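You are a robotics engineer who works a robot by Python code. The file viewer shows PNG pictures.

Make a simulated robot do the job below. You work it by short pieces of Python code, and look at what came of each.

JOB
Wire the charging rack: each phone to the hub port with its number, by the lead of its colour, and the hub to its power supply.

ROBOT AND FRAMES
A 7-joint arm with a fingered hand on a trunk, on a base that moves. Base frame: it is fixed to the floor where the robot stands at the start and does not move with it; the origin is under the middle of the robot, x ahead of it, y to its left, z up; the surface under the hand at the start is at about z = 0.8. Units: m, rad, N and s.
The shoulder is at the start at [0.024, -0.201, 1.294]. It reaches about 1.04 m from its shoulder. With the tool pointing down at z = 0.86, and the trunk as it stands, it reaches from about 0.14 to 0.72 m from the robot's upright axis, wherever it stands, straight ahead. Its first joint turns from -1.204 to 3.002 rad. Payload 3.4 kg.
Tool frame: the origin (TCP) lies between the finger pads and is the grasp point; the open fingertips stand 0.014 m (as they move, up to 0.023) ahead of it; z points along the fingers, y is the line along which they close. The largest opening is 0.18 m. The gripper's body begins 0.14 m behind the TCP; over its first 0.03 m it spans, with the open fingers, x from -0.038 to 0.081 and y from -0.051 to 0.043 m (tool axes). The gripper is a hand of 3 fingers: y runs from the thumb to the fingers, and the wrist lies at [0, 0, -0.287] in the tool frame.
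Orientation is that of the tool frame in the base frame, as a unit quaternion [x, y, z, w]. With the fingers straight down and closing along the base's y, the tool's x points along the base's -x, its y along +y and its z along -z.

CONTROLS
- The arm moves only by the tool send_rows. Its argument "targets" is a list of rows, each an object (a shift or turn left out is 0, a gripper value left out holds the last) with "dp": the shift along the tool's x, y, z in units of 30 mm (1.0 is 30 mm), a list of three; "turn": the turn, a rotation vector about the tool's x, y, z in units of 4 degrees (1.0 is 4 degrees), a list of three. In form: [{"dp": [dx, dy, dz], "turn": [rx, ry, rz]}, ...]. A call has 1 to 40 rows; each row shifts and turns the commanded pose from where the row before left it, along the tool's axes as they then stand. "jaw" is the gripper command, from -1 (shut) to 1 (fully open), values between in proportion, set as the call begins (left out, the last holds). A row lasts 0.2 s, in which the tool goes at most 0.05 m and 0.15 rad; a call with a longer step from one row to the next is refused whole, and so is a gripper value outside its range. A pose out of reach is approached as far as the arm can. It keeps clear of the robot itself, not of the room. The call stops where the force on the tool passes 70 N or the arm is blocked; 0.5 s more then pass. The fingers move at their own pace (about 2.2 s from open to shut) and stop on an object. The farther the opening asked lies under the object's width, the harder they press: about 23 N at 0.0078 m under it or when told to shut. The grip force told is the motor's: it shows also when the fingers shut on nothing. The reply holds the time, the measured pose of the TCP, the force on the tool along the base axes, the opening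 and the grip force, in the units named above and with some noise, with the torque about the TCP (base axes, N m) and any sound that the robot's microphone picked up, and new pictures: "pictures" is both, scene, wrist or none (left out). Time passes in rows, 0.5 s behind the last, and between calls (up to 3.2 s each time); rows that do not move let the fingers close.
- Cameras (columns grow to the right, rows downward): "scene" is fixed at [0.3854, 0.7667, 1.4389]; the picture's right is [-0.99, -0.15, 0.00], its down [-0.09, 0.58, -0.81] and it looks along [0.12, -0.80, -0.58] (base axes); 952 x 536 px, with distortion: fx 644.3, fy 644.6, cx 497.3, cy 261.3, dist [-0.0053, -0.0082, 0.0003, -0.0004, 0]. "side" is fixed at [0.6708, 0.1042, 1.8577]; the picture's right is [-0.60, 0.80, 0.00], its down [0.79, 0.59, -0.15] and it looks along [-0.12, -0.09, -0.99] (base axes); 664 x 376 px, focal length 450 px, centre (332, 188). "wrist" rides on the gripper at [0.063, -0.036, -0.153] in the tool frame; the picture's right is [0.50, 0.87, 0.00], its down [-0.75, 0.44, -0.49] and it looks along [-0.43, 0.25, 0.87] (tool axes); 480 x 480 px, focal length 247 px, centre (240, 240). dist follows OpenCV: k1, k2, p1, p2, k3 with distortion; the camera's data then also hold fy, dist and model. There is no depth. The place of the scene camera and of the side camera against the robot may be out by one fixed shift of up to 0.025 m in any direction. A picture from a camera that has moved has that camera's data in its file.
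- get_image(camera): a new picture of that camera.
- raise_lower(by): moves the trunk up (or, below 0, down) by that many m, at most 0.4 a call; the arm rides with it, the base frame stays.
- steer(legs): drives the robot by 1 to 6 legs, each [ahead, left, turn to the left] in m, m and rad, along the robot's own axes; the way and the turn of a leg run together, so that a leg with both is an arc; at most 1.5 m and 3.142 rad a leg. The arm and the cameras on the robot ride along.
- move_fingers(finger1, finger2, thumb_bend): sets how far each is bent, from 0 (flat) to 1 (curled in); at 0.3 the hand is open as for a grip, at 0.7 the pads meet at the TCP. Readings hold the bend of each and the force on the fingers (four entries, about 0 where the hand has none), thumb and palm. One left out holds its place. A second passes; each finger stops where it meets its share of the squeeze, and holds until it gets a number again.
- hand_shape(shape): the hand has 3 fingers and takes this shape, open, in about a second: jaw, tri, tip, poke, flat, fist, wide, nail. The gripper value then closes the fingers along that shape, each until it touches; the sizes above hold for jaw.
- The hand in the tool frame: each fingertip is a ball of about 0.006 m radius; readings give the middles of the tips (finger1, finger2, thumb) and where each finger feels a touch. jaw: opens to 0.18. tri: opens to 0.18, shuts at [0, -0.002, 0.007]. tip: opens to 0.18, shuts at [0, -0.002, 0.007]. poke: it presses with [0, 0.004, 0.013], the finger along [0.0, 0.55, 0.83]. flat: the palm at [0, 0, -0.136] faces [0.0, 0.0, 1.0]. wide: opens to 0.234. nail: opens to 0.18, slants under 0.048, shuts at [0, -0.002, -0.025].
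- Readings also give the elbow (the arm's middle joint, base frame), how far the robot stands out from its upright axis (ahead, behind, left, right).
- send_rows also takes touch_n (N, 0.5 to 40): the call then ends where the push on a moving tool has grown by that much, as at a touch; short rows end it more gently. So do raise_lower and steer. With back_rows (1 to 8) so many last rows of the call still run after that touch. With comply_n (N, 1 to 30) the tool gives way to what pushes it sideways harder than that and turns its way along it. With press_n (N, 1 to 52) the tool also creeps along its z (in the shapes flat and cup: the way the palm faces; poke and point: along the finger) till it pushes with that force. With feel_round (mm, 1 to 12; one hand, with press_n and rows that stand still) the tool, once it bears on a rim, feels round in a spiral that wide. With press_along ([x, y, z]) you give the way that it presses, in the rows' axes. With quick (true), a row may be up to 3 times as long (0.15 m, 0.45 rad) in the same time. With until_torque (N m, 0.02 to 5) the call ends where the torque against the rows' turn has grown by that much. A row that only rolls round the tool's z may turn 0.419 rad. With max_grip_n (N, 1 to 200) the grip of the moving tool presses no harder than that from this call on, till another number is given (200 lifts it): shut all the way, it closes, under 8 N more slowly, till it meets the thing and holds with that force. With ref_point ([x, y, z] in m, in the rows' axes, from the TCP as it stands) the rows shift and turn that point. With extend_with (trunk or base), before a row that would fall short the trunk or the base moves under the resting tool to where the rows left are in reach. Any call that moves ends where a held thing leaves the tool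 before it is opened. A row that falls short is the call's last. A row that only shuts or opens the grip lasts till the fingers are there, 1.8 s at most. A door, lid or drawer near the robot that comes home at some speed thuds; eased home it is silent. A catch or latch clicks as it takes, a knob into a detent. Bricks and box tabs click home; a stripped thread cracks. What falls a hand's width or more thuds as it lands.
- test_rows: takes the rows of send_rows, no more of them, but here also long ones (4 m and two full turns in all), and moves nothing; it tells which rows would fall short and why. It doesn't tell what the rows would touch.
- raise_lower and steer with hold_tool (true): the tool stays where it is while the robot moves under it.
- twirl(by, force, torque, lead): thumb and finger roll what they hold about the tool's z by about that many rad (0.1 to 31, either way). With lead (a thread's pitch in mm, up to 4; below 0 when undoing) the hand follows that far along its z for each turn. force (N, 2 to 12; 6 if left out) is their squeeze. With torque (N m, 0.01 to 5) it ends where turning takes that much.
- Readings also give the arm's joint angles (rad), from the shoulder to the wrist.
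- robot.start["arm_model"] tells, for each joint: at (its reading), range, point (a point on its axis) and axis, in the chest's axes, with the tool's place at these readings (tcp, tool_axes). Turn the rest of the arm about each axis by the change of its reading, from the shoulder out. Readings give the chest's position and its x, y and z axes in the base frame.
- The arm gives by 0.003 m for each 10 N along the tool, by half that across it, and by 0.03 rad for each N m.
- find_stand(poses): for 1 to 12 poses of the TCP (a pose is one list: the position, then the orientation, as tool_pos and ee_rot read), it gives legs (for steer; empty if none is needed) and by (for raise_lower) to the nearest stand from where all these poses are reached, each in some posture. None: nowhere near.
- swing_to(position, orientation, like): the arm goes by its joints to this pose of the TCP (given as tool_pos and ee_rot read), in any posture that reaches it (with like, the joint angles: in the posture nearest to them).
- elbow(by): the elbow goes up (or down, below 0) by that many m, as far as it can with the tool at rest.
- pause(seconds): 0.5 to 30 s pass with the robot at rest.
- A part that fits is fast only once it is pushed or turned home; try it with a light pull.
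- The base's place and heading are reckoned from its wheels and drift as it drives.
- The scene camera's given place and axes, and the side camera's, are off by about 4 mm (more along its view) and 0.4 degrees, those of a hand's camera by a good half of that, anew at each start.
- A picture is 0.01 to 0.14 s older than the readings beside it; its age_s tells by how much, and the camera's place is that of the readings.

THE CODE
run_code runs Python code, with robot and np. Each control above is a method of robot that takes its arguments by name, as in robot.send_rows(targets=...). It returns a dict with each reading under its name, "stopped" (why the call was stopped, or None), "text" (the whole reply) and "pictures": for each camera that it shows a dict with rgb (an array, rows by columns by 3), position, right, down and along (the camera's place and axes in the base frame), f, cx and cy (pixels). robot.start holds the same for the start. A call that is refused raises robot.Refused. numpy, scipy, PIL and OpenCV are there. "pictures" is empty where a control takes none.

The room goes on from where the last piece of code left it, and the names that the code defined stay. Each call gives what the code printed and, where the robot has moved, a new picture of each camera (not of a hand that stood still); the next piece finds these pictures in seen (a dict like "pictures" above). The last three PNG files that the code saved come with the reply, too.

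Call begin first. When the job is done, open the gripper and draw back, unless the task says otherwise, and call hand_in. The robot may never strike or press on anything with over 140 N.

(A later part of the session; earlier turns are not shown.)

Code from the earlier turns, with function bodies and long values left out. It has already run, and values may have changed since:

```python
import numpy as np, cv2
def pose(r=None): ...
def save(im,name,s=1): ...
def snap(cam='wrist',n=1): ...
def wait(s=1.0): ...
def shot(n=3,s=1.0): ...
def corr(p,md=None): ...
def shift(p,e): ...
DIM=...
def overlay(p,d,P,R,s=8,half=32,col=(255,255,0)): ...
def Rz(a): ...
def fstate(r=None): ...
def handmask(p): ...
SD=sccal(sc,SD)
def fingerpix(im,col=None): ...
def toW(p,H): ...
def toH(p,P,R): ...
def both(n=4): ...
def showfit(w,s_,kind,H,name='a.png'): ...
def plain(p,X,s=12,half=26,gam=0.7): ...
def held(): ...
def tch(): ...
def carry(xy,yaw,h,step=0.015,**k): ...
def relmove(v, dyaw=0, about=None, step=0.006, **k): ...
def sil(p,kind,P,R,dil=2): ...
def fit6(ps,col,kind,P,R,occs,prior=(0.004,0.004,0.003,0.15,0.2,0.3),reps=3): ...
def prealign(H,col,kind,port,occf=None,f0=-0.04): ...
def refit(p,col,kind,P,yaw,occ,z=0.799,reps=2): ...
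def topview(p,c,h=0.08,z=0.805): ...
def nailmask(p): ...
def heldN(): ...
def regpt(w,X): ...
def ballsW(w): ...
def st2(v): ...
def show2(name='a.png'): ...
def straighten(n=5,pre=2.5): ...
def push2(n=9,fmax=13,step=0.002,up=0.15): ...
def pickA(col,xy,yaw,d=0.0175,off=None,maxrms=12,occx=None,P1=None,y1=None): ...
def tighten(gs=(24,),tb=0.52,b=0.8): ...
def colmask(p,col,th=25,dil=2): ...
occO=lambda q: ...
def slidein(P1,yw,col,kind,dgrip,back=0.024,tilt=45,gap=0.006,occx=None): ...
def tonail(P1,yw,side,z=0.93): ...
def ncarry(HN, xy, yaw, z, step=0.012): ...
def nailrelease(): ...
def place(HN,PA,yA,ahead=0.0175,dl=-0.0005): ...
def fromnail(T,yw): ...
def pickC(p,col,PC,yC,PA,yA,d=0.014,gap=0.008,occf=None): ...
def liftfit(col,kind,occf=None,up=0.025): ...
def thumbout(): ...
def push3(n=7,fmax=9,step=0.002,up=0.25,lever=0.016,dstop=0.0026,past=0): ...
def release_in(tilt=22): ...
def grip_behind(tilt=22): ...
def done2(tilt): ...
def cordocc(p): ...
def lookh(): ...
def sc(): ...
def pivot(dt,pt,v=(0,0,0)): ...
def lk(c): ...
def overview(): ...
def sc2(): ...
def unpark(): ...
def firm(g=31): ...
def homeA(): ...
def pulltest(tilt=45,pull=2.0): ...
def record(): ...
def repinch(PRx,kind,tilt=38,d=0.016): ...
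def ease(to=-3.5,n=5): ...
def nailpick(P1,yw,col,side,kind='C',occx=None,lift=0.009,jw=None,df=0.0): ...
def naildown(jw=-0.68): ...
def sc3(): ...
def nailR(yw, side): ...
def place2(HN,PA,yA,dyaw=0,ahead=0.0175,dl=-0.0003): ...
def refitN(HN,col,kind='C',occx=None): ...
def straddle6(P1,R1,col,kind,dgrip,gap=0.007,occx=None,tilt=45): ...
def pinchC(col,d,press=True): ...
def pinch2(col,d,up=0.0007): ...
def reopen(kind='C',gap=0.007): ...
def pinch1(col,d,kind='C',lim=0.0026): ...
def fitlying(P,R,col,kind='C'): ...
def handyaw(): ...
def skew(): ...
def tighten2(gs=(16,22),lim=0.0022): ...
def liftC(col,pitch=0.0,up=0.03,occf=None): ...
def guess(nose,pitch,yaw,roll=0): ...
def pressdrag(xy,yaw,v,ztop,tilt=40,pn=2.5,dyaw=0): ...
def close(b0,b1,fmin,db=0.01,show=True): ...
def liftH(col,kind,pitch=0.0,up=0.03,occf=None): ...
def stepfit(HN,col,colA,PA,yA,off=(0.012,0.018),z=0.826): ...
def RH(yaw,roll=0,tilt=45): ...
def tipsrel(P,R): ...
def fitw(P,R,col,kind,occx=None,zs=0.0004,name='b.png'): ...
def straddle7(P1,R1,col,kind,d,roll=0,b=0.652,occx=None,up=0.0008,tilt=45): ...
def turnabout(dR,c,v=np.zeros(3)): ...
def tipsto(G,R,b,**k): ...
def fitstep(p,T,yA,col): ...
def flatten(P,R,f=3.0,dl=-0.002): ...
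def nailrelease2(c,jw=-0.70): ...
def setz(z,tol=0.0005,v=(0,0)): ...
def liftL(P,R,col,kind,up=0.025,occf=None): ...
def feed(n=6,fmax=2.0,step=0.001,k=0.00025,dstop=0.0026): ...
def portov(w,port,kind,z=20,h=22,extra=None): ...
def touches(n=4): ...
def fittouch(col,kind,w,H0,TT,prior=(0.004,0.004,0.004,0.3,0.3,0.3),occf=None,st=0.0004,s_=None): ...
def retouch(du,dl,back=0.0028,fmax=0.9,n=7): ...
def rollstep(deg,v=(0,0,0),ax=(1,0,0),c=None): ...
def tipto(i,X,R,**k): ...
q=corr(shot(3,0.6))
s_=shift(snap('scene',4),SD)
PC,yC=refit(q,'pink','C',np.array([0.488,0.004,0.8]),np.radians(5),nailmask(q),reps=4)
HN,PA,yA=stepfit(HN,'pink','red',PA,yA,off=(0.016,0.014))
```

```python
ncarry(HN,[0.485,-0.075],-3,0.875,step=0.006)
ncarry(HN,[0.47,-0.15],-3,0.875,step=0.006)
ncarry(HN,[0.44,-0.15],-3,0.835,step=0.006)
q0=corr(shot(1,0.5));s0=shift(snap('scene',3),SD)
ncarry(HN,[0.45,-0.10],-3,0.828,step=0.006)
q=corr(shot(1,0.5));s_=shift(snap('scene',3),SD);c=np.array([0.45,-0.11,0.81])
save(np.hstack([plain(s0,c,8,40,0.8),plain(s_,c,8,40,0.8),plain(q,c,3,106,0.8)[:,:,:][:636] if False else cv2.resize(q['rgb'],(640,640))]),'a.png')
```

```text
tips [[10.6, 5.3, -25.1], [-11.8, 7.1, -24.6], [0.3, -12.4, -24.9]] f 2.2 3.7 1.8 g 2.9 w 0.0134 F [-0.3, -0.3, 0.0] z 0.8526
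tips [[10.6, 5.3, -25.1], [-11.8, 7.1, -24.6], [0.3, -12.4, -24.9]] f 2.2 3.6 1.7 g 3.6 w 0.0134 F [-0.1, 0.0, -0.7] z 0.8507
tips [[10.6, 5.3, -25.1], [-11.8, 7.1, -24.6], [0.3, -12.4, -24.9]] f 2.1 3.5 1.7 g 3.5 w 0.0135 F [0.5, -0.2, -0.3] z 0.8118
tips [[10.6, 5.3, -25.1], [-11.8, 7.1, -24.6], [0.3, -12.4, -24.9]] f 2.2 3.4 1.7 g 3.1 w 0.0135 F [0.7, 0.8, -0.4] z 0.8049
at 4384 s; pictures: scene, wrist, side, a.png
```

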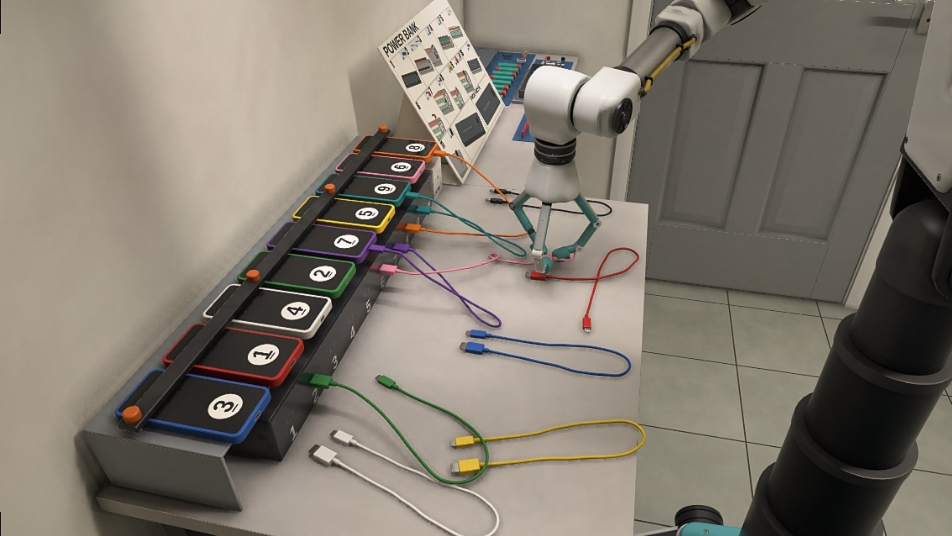

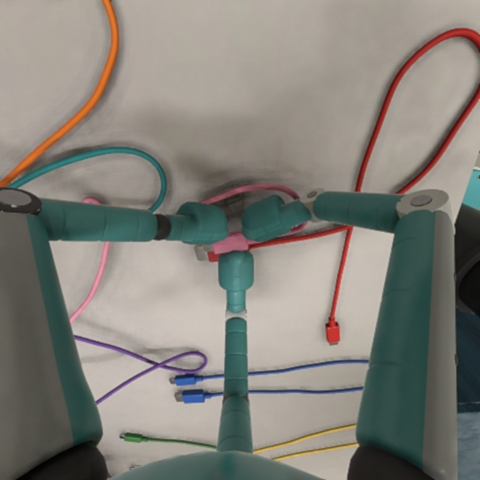

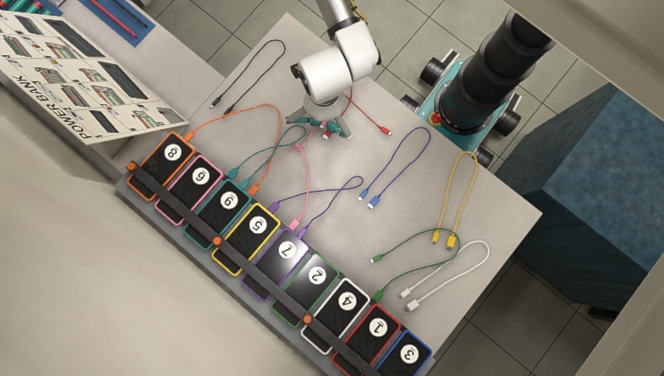

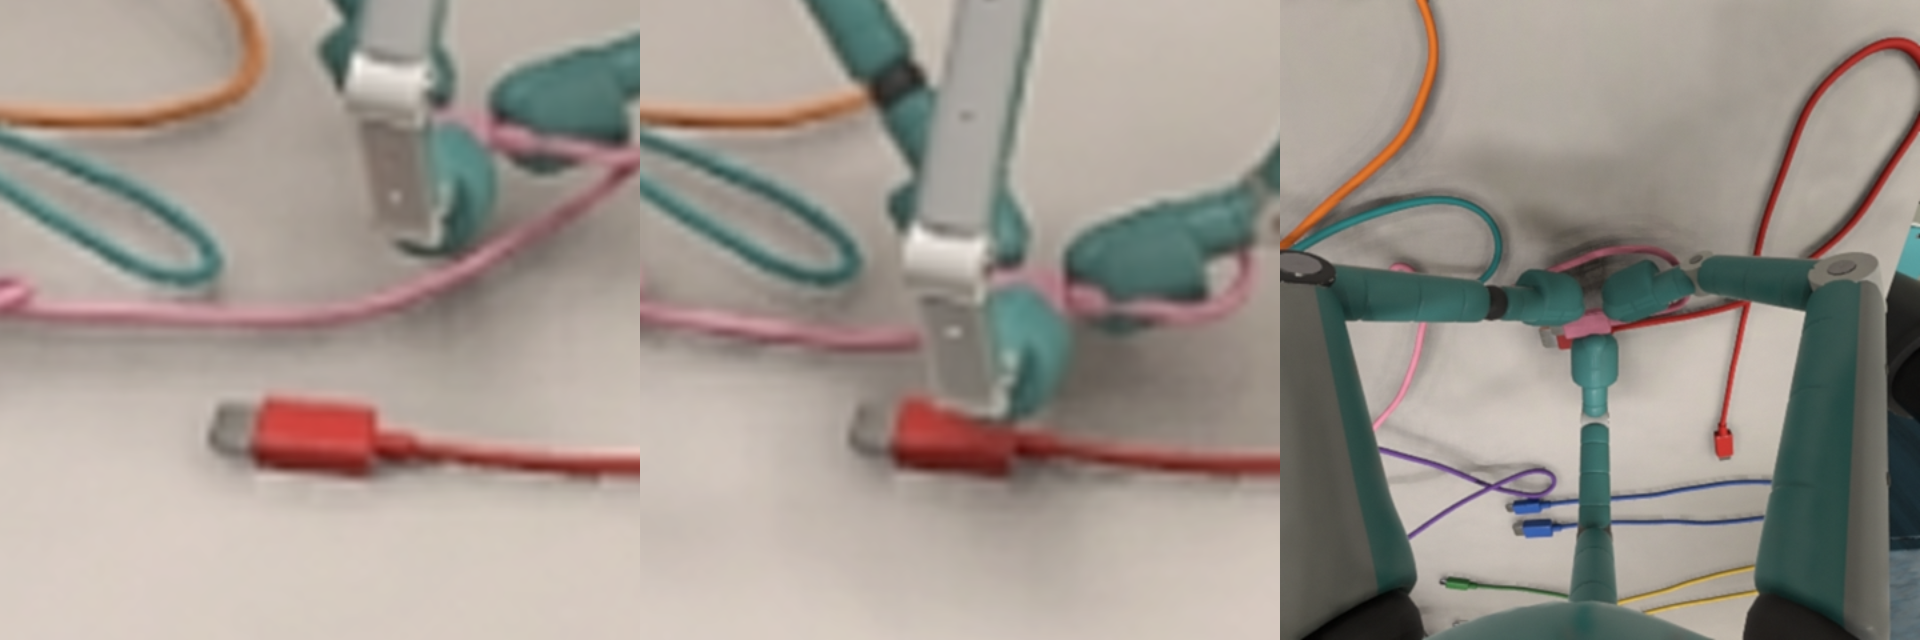

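```python
HN,q=refitN(HN,'pink')
T=place(HN,PA,yA,ahead=-0.006,dl=0)
nailrelease2(T-Rz(yA).apply([0.01,0,0])+[0,0,0.008])
p=fromnail(T,yA);P4,R4=fitstep(p,T,yA,'pink');print(PA,np.degrees(yA),T)
```

```text
pose [ 0.4517 -0.0995  0.8293] yaw,pitch(down),roll [-13.1 -10.1   1.1] rms 18.3
tips [[10.6, 5.3, -25.1], [-11.8, 7.1, -24.6], [0.3, -12.4, -24.9]] f 2.2 3.5 1.7 g 4.0 w 0.0135 F [0.1, 0.4, 0.3] z 0.7929
off [ 1.6 -0.7  0. ]
on step True [0.8148 0.8142 0.8157]
tips [[10.6, 5.3, -25.1], [-11.8, 7.1, -24.6], [0.0, -12.6, -26.1]] f 2.2 3.8 2.4 g 3.2 w 0.0136 F [-0.33, 0.13, 0.59] z 0.7896
tips [[16.8, 10.1, -23.7], [-16.8, 9.6, -25.1], [0.4, -19.2, -25.0]] f 0.0 0.0 0.1 g 0.0 w 0.0264 F [-0.14, 0.19, 0.07] z 0.7911
pose [ 0.4558 -0.0803  0.8107] yaw,pitch(down),roll [ -2.2 -18.2 -28.5] rms 17.7
pose [ 0.4558 -0.0803  0.8107] yaw,pitch(down),roll [ -2.2 -18.2 -28.5] rms 17.6
[ 0.461  -0.081   0.8025] -3.2157587895098505 [ 0.455  -0.0807  0.8025]
at 4409 s; pictures: scene, wrist, side, b.png, a.png, c.png
```

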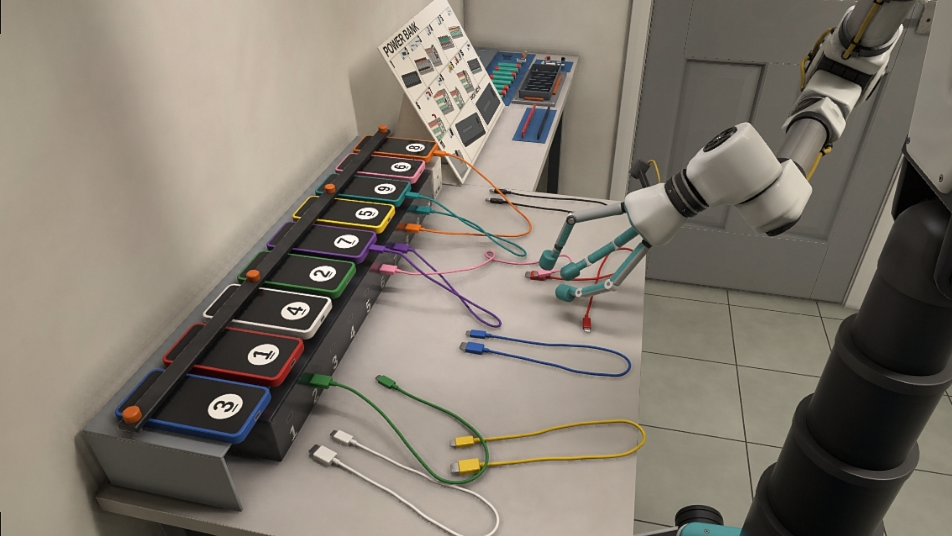

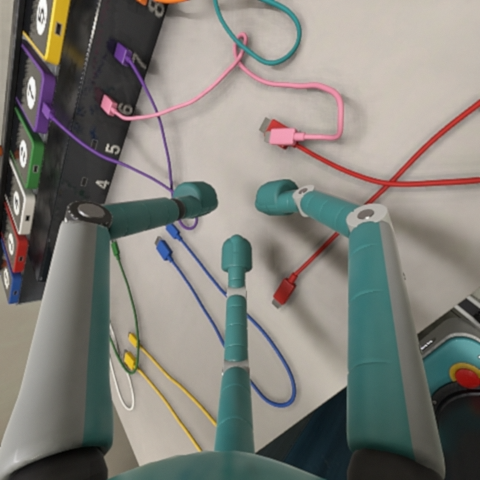

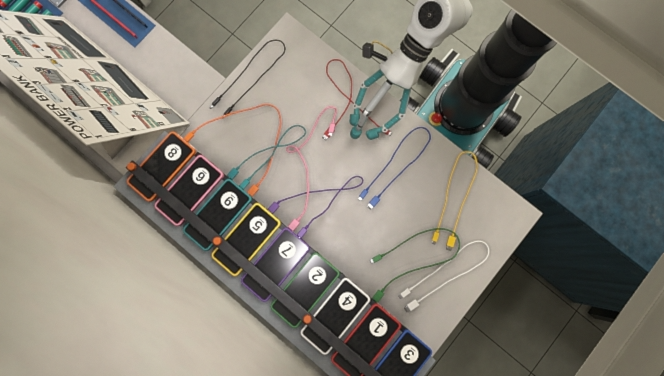

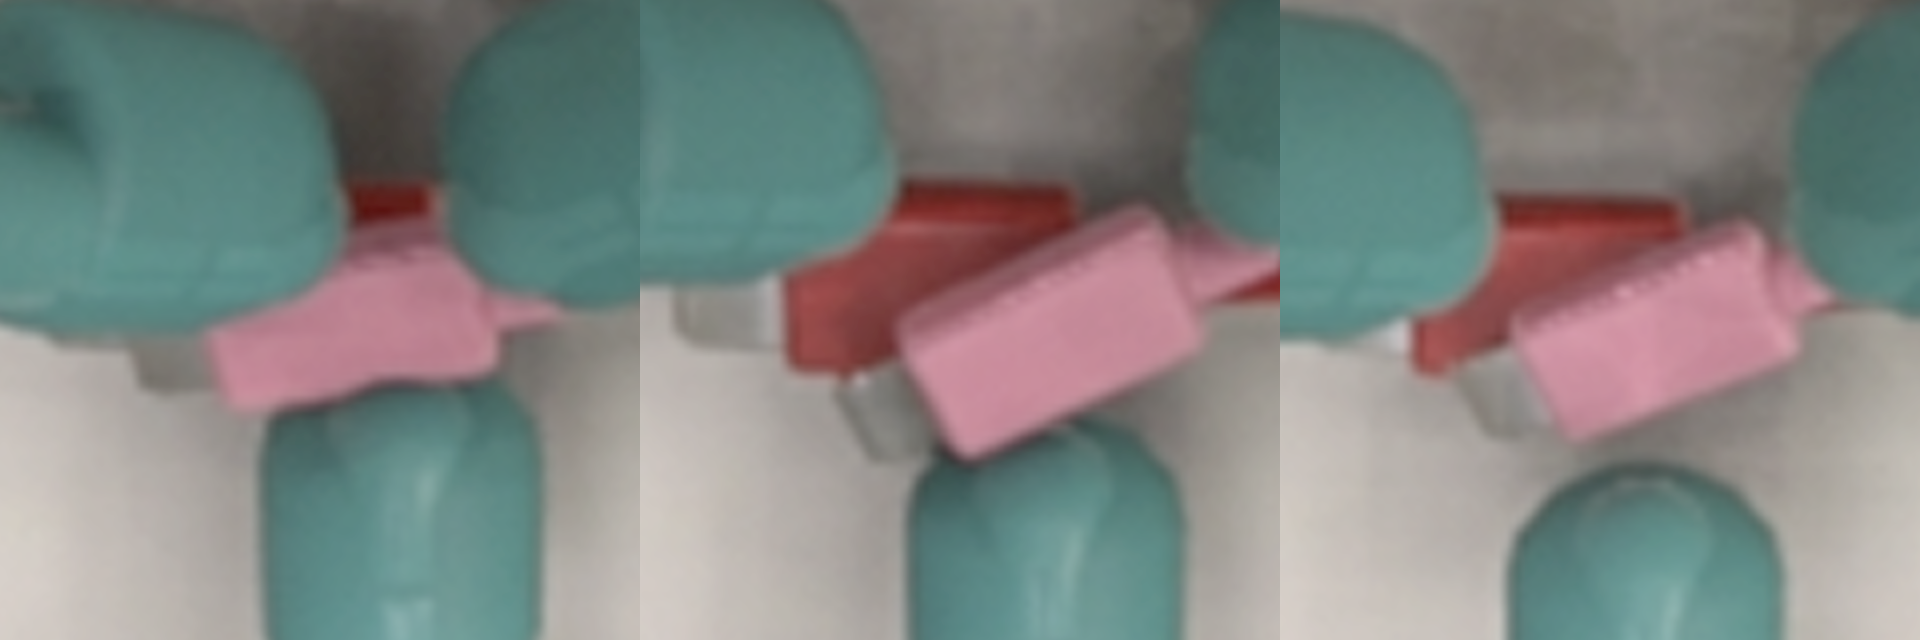

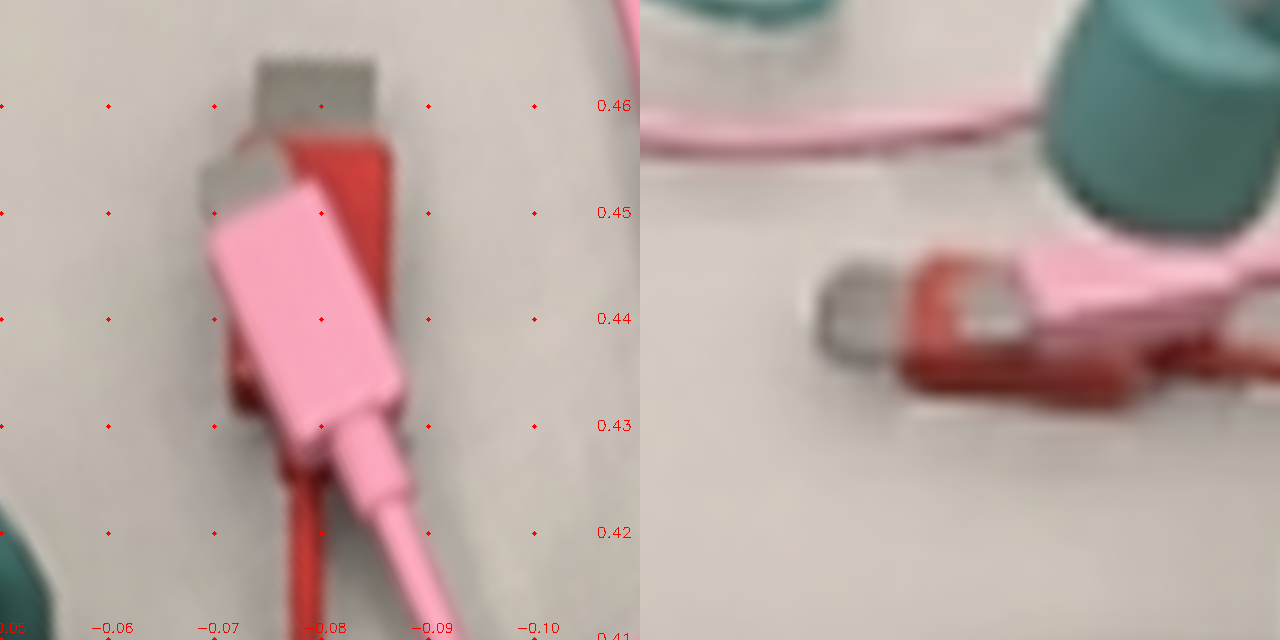

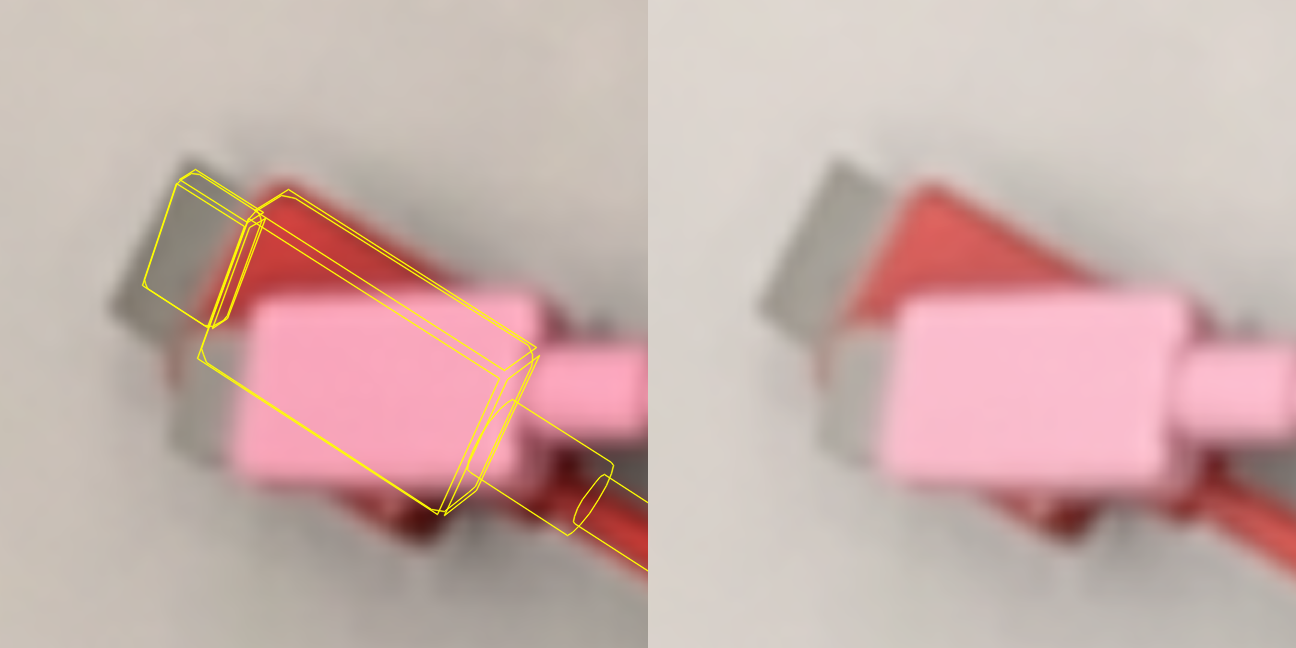

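```python
s_=shift(snap('scene',5),SD)
P4,R4=fit6([p],'pink','C',np.array([0.4505,-0.075,0.8098]),Rz(np.radians(25)),[handmask(p)],prior=(0.004,0.004,0.0006,0.2,0.1,0.3))
P4,R4=fit6([p,s_],'pink','C',P4,R4,[handmask(p),fingerpix(s_['rgb'])],prior=(0.004,0.004,0.0006,0.2,0.1,0.3))
PA,yA=refit(p,'red','A',PA,yA,np.maximum(handmask(p),sil(p,'C',P4,R4,2)),reps=3)
save(np.hstack([overlay(p,DIM['C'],P4,R4,12,27),overlay(p,DIM['A'],PA,Rz(yA),12,27),overlay(s_,DIM['C'],P4,R4,18,18)]),'c.png');print(DIM['A'])
for sgn in (1,-1):
    b=P4+R4.apply([-0.0212-0.0055,sgn*0.0086,0]);print(b.round(4),(Rz(yA).inv().apply(b-PA)*1000).round(1))
```

```text
pose [ 0.4519 -0.078   0.8105] yaw,pitch(down),roll [ 10.4  22.9 -48.9] rms 15.5
pose [ 0.4513 -0.0781  0.8109] yaw,pitch(down),roll [  9.6  25.4 -48.2] rms 14.4
refit red A [ 0.4612 -0.0795] -1.2 rms 9.8
{'L': 0.0232, 'W': 0.0152, 'H': 0.007, 'Ls': 0.0085, 'ws': 0.0116, 'hs': 0.0045, 'Lr': 0.008, 'rr': 0.0026, 'e': 0.001}
[ 0.4238 -0.077   0.8165] [-37.4   1.7  14. ]
[ 0.4312 -0.0874  0.8281] [-29.9  -8.5  25.6]
at 4409 s; pictures: c.png
```

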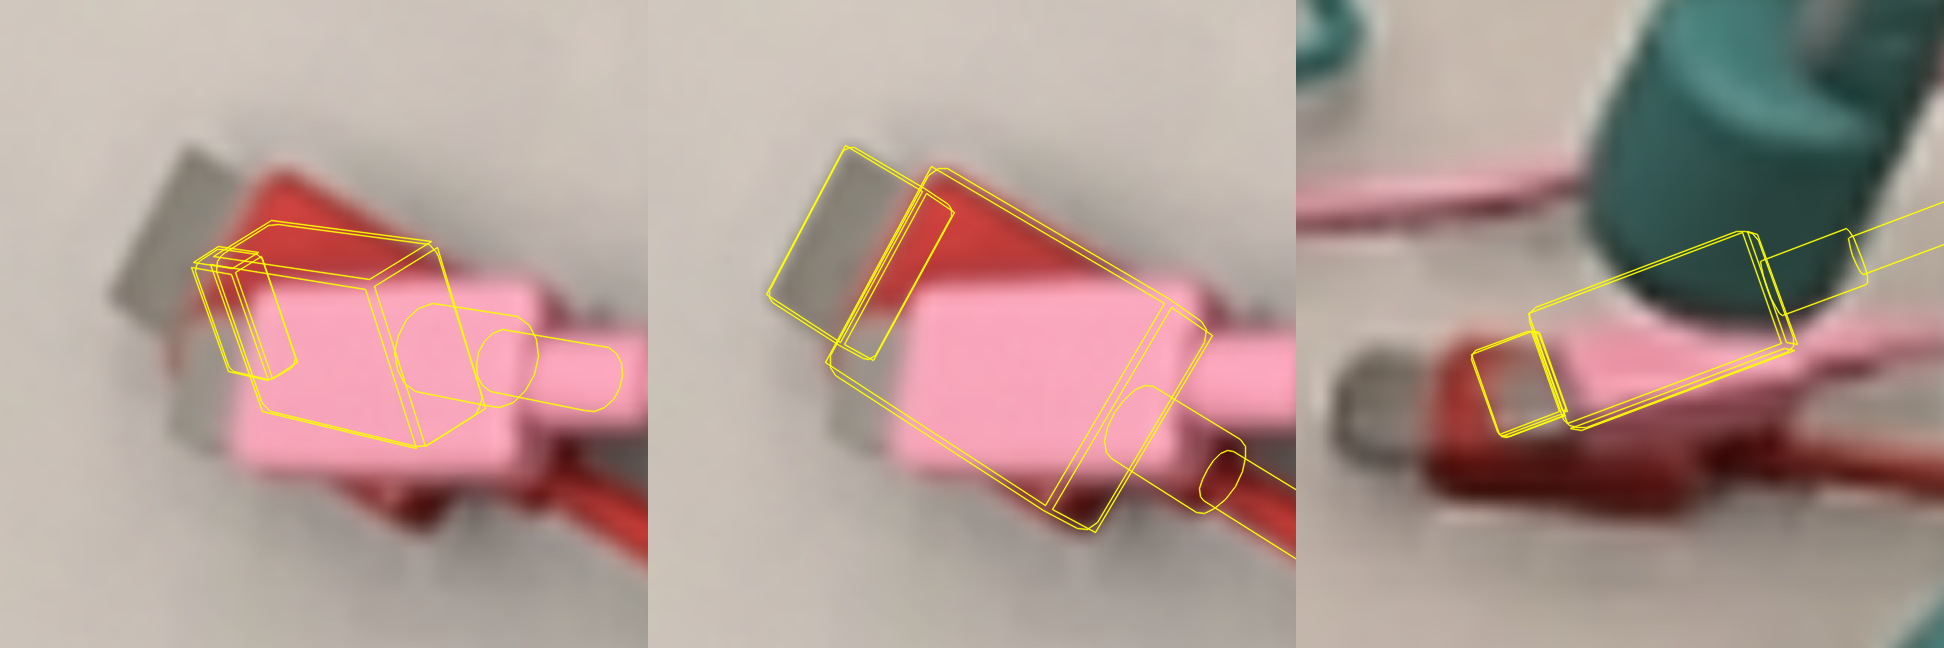

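```python
def redmask(p,dil=1):
    a=p['rgb'].astype(float);m=((a[...,1]<0.52*a[...,0])&(a[...,2]<0.55*a[...,0])).astype(np.uint8)
    return cv2.dilate(m,np.ones((2*dil+1,2*dil+1),np.uint8)) if dil else m
hm=handmask(p);print(hm.dtype,hm.max(),fingerpix(p['rgb']).dtype,fingerpix(p['rgb']).max())
def mx(*ms): return np.maximum.reduce([(m>0).astype(np.uint8) for m in ms])
P4,R4=np.array([0.4505,-0.075,0.8098]),Rz(np.radians(25))
P4,R4=fit6([p],'pink','C',P4,R4,[mx(hm,redmask(p))],prior=(0.003,0.003,0.0004,0.02,0.02,0.1))
P4,R4=fit6([p,s_],'pink','C',P4,R4,[mx(hm,redmask(p)),mx(fingerpix(s_['rgb']),redmask(s_,0))],prior=(0.003,0.003,0.0005,0.08,0.06,0.1))
save(np.hstack([overlay(p,DIM['C'],P4,R4,12,27),overlay(s_,DIM['C'],P4,R4,18,18)]),'c.png')
for sgn in (1,-1):
    b=P4+R4.apply([-0.0212-0.0055,sgn*0.0086,0]);print(b.round(4),(Rz(yA).inv().apply(b-PA)*1000).round(1))
```

```text
uint8 1 uint8 1
pose [ 0.4502 -0.0748  0.8098] yaw,pitch(down),roll [23.3 -0.4 -0. ] rms 5.9
pose [ 0.4502 -0.0747  0.81  ] yaw,pitch(down),roll [23.5 -0.9 -0.4] rms 7.0
[ 0.4223 -0.0775  0.8095] [-39.    1.2   7. ]
[ 0.4291 -0.0932  0.8097] [-31.8 -14.4   7.2]
at 4409 s; pictures: c.png
```

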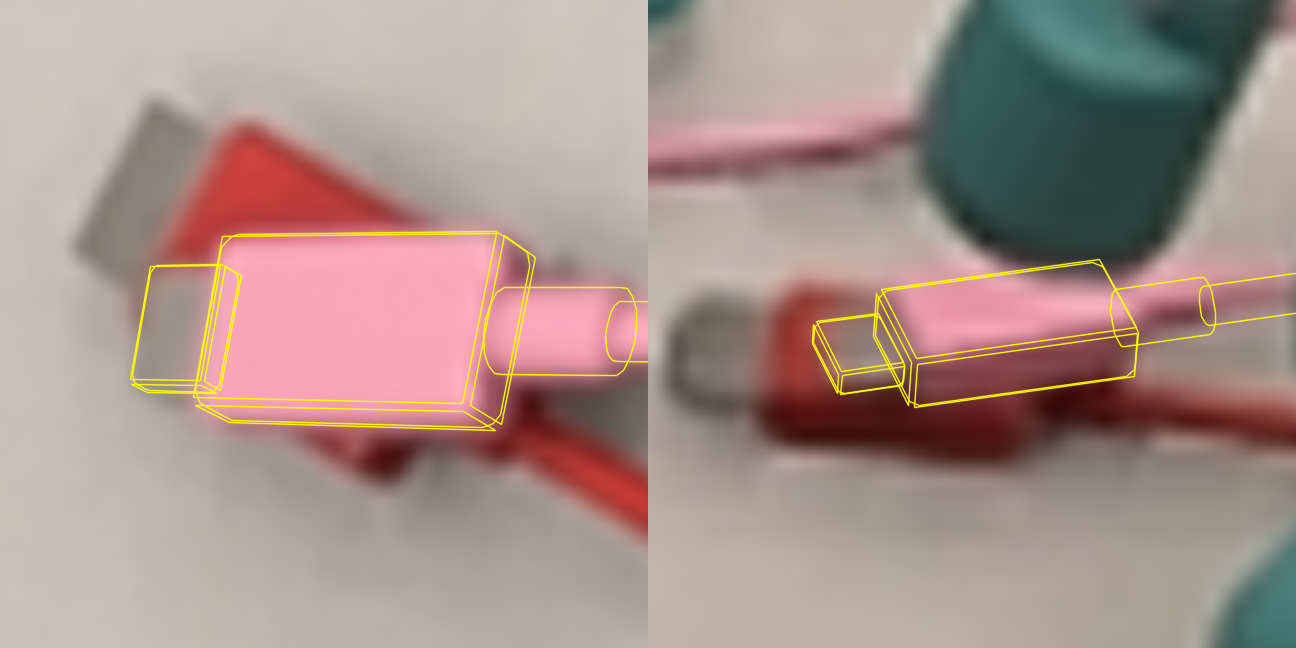

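```python
P5,R5,t=straddle7(P4,R4,'pink','C',0.0283,roll=0,b=0.666,tilt=36,occx=redmask)
fstate();print(pose()[0])
```

```text
down True [0.8067 0.8068 0.9103]
pose [ 0.4487 -0.0756  0.8101] yaw,pitch(down),roll [22.5  0.7  1.6] rms 4.2
tips in plug frame [[-27.9, -12.8, -1.0], [-28.1, 13.5, -0.9]] tip z [0.8082 0.8091]
tips [[12.6, 8.5, 8.0], [-13.7, 7.6, 7.6], [-0.2, -137.4, -15.3]] f 0.0 0.0 0.0 g 0.1 w 0.1333 F [0.26, -0.22, -0.4] z 0.8197
[ 0.425  -0.0866  0.8197]
at 4421 s; pictures: scene, wrist, side, b.png
```

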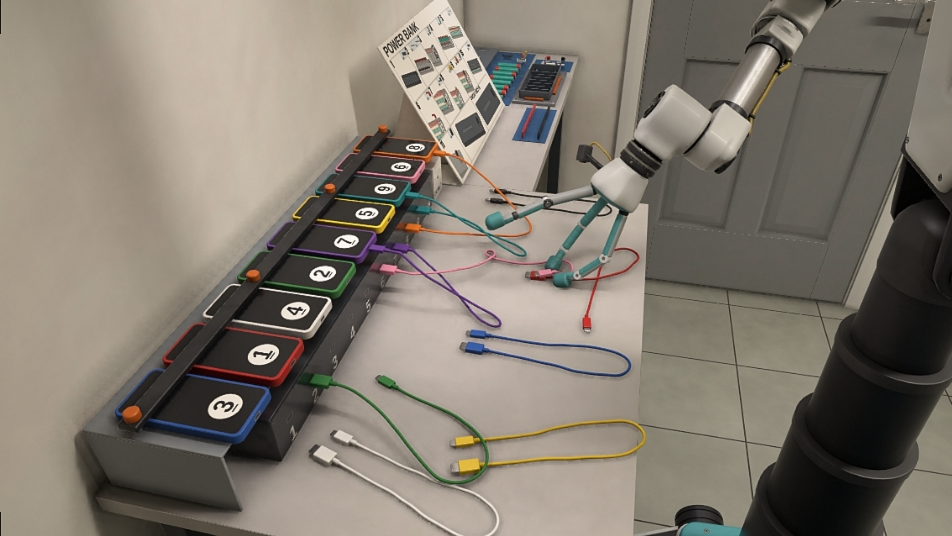

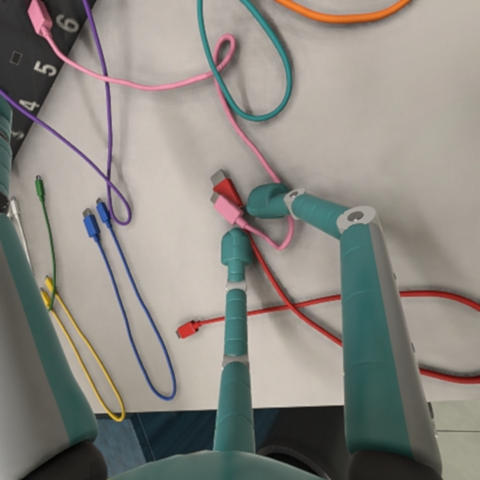

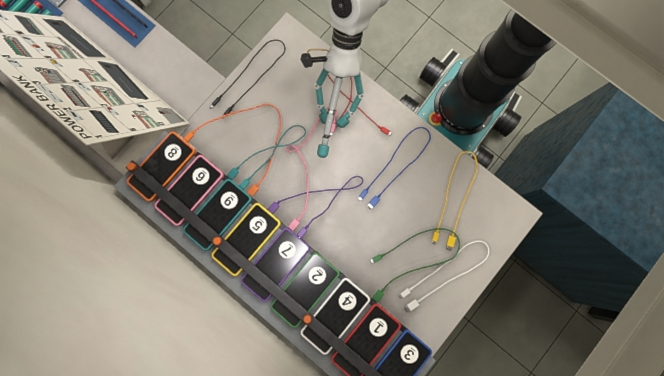

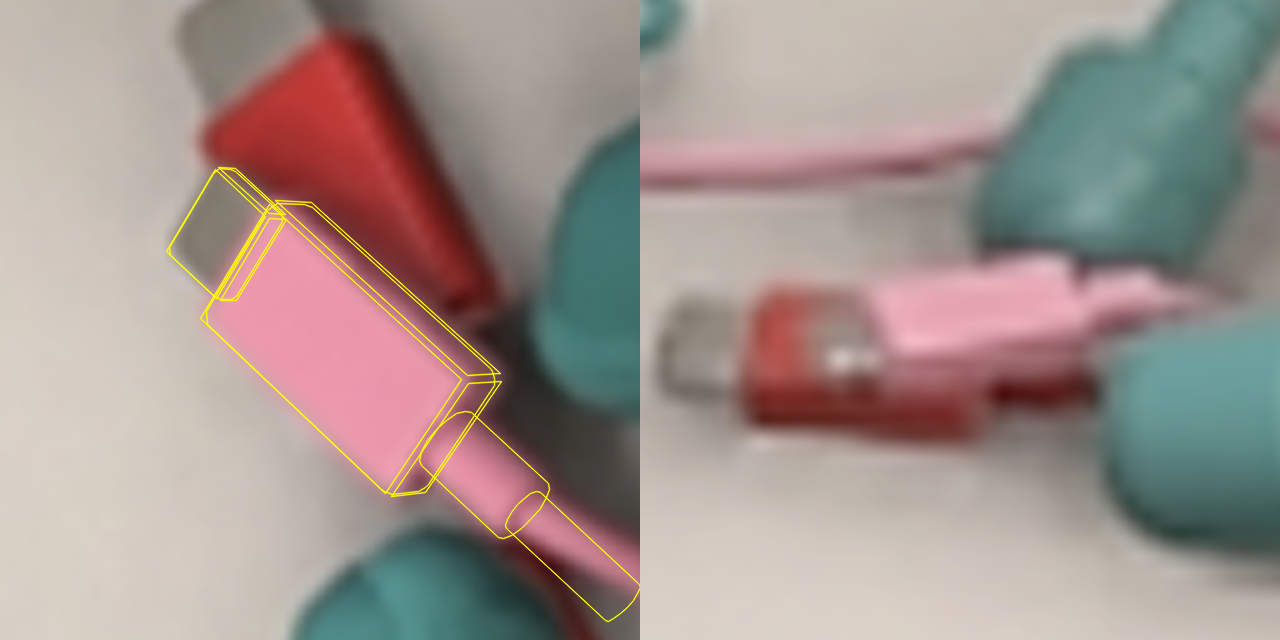

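```python
ok=close(0.678,0.705,3.2,db=0.008);print(ok);tch()
P5,R5,t=fitw(P5,R5,'pink','C',occx=redmask)
```

```text
0.678 [[10.9, 7.2, 8.2], [-12.5, 5.8, 8.6]] [0.0, 0.0] [0.67, 0.67] [0.8088 0.8094]
0.686 [[10.7, 6.0, 7.9], [-9.9, 4.6, 8.0]] [0.0, 0.0] [0.68, 0.68] [0.8098 0.8105]
0.694 [[6.8, 4.6, 7.3], [-7.5, 5.2, 7.7]] [1.9, 1.9] [0.69, 0.69] [0.8111 0.8104]
0.702 [[6.2, 1.2, 6.6], [-7.5, 2.2, 6.8]] [4.8, 4.7] [0.7, 0.7] [0.8136 0.8129]
True
   touch [[3.1, 1.2, 7.2], [-2.6, 1.1, 6.9]] below centre [ 0.5 -0.5] tip z [0.8136 0.8129]
pose [ 0.4543 -0.0728  0.8101] yaw,pitch(down),roll [23.3  1.8 -2.8] rms 3.5
tips in plug frame [[-29.5, -6.4, 3.1], [-30.3, 7.3, 3.0]] tip z [0.8136 0.8129]
at 4427 s; pictures: scene, wrist, side, b.png
```

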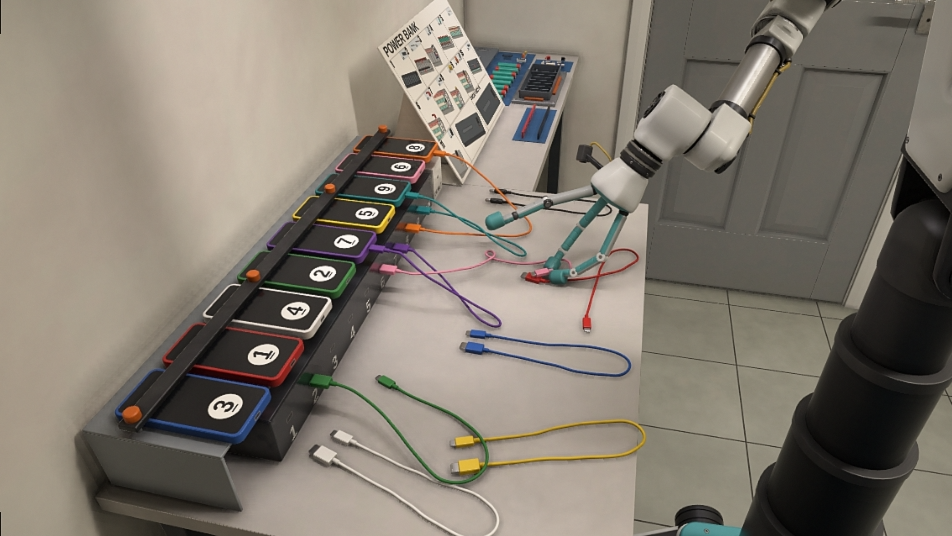

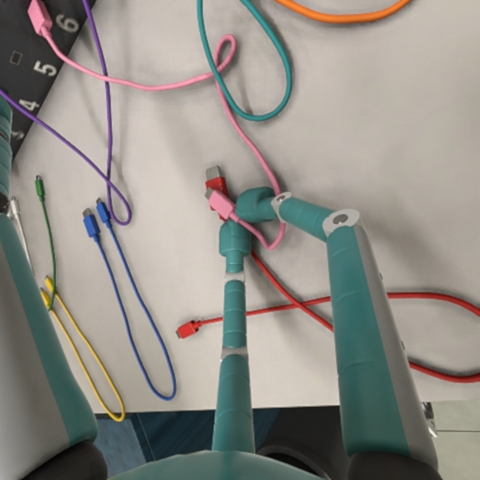

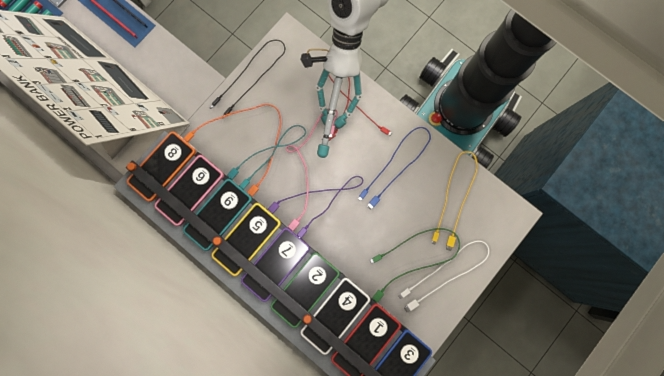

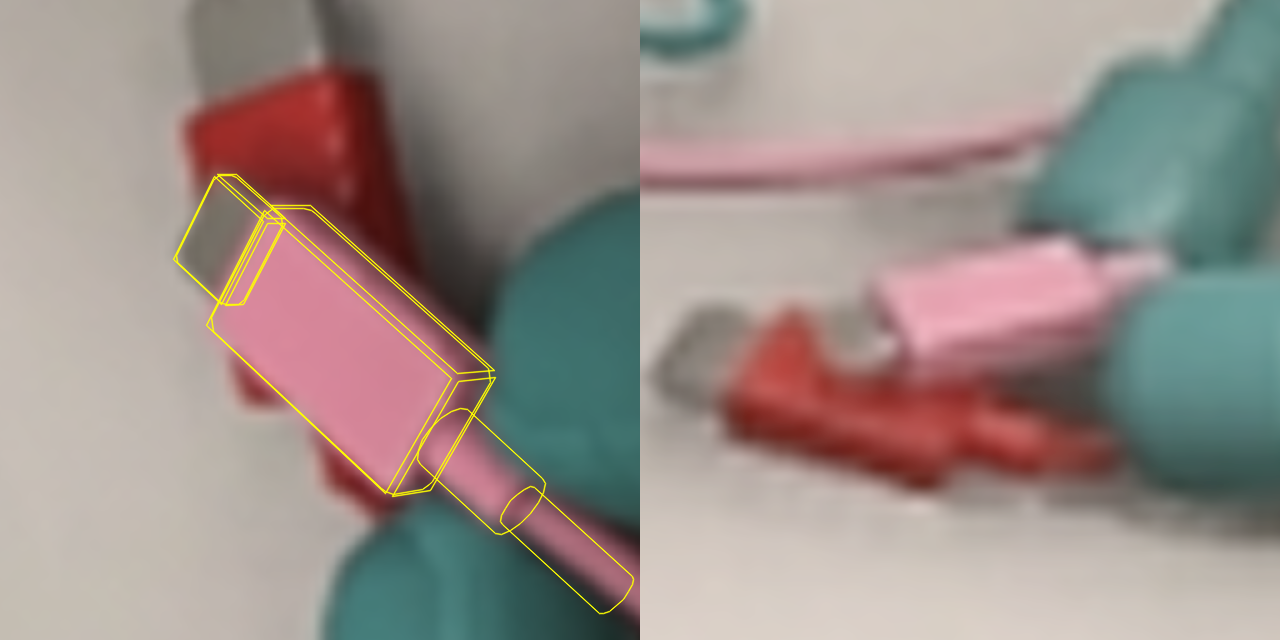

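```python
q=corr(shot(1,0.5));ray=q['position']-P5;P5b=P5+ray/ray[2]*0.003
H0=toH(q,P5b,R5)
relmove(np.array([0,0,0.025]),step=0.005);held();wait(1.0);fstate()
w,s_=both();TT=touches(3)
occR=lambda p:mx(fingerpix(p['rgb']),redmask(p))
H=fittouch('pink','C',w,H0,TT,prior=(0.003,0.003,0.003,0.15,0.2,0.15),occf=occR,s_=s_,st=0.0008);H=fittouch('pink','C',w,H,TT,prior=(0.003,0.003,0.003,0.15,0.2,0.15),occf=occR,s_=s_,st=0.0008)
showfit(w,s_,'C',H);P_,R_=toW(w,H);print(P_.round(4),np.degrees(R_.as_euler('ZYX')).round(1))
```

```text
tips [[6.2, 1.2, 6.6], [-7.5, 2.2, 6.8], [-0.2, -137.4, -15.3]] f 4.8 4.9 0.1 g 4.7 w 0.1273 F [0.22, -0.1, -0.08] z 0.8429
no rack features
d [ 0.6  0.5 -0.9] [1.2 1.2 1.8] +- [0.16 0.15 0.25] [1.8 0.9 0.6] rms 4.97 touch [[-27.5, -4.5, -1.6], [-26.8, 1.7, -1.3]]
d [0. 0. 0.] [0. 0. 0.] +- [0.16 0.15 0.25] [1.8 0.9 0.5] rms 4.96 touch [[-27.5, -4.5, -1.6], [-26.8, 1.7, -1.3]]
[ 0.4534 -0.0726  0.8365] [25.   2.9 -1.5]
at 4432 s; pictures: scene, wrist, side, a.png
```

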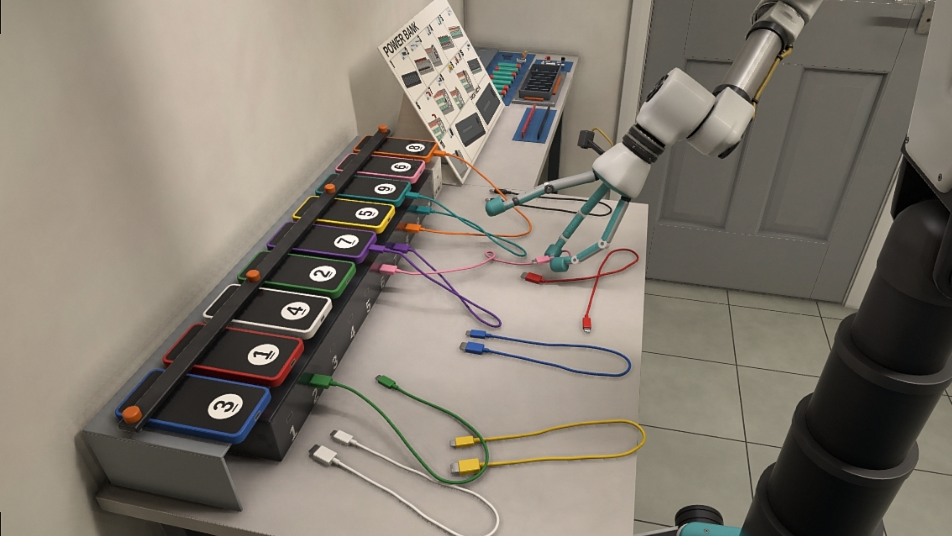

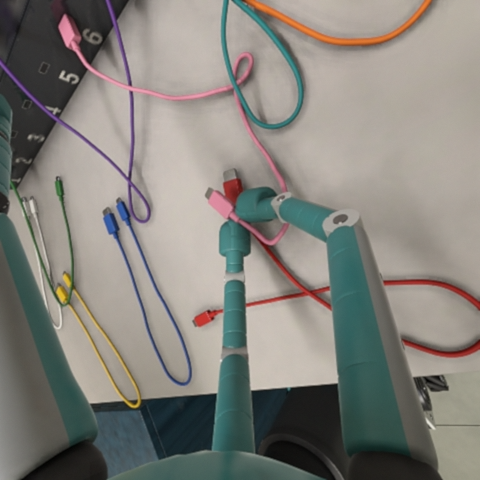

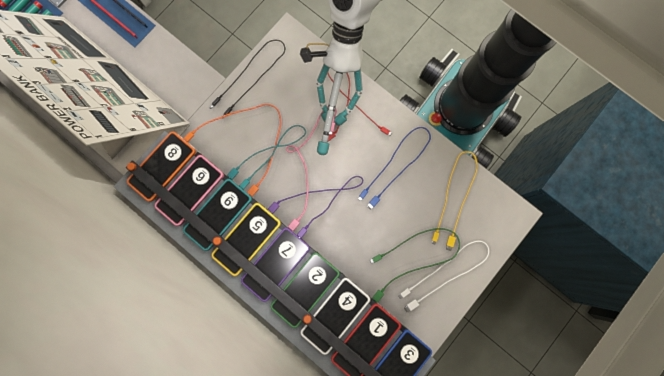

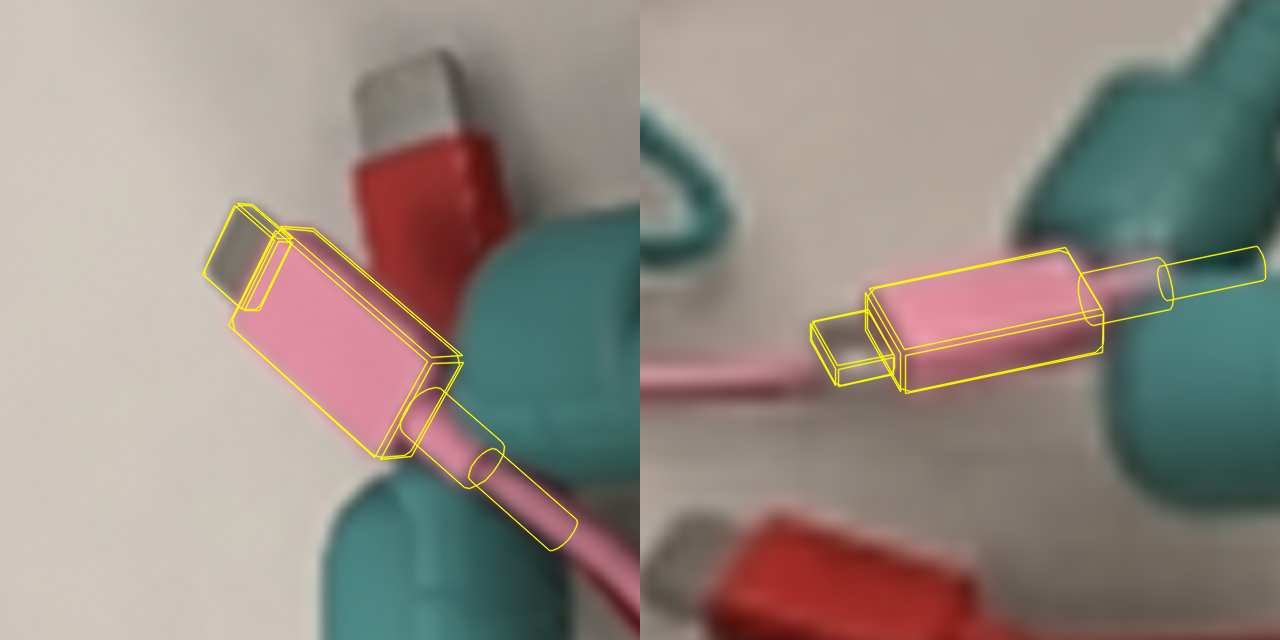

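```python
carry(np.array([0.47,-0.085]),10,0.085,step=0.008)
carry(np.array([0.52,-0.13]),-3,0.12,step=0.008)
carry(np.array([0.58,-0.20]),-3,0.105,step=0.008);fstate()
H,w=prealign(H,'pink','C','ppink');fstate()
```

```text
at [ 0.47  -0.085] 10 0.085 F [-0.5, -0.5, 0.0] ff [4.7, 4.7]
at [ 0.52 -0.13] -3 0.12 F [-0.2, -0.9, 0.2] ff [4.9, 4.8]
at [ 0.58 -0.2 ] -3 0.105 F [0.1, -0.8, -0.1] ff [4.9, 4.9]
tips [[6.2, 1.2, 6.6], [-7.5, 2.2, 6.8], [-0.2, -137.4, -15.3]] f 4.9 4.9 0.1 g 4.8 w 0.1273 F [0.1, -0.8, -0.1] z 0.9154
q [0.24, 1.16, -0.83, 2.02, 0.32, -0.88, -1.99] elbow [0.11, -0.39, 1.21]
reg ['dcin', 'dcout', 'Lteal', 'ppink', 'Lpink', 'Lorange'] shift mm [0.1 0.5 0.5] res px 0.12
in hand: d(f,l,u) mm [ 0.4  0.6 -1.1] roll,pitch,yaw [-1.3  1.5  0.3] +- [0.24 0.2  0.32] [2.1 1.2 0.7] rms 6.7
nose to ppink (f,l,u) mm [-39.9   -0.12   0.63] roll,pitch,yaw [-1.5  1.4  0.6]
aligned [-10.7   -0.78  -0.35]
reg ['dcout', 'pyellow', 'Lteal', 'ppink', 'Lpink', 'Lorange'] shift mm [-0.7  0.9  0.6] res px 0.22
in hand: d(f,l,u) mm [-0.5 -0.2  1.2] roll,pitch,yaw [-0.4  0.   0.2] +- [0.2  0.18 0.24] [1.7 1.  0.7] rms 5.9
nose to ppink (f,l,u) mm [-11.23  -1.03   0.81] roll,pitch,yaw [-0.2 -0.1  0.2]
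tips [[6.2, 1.2, 6.6], [-7.5, 2.2, 6.8], [-0.2, -137.4, -15.3]] f 5.0 5.0 0.0 g 4.8 w 0.1273 F [-0.06, -0.11, -0.15] z 0.9022
at 4448 s; pictures: scene, wrist, side, b.png
```

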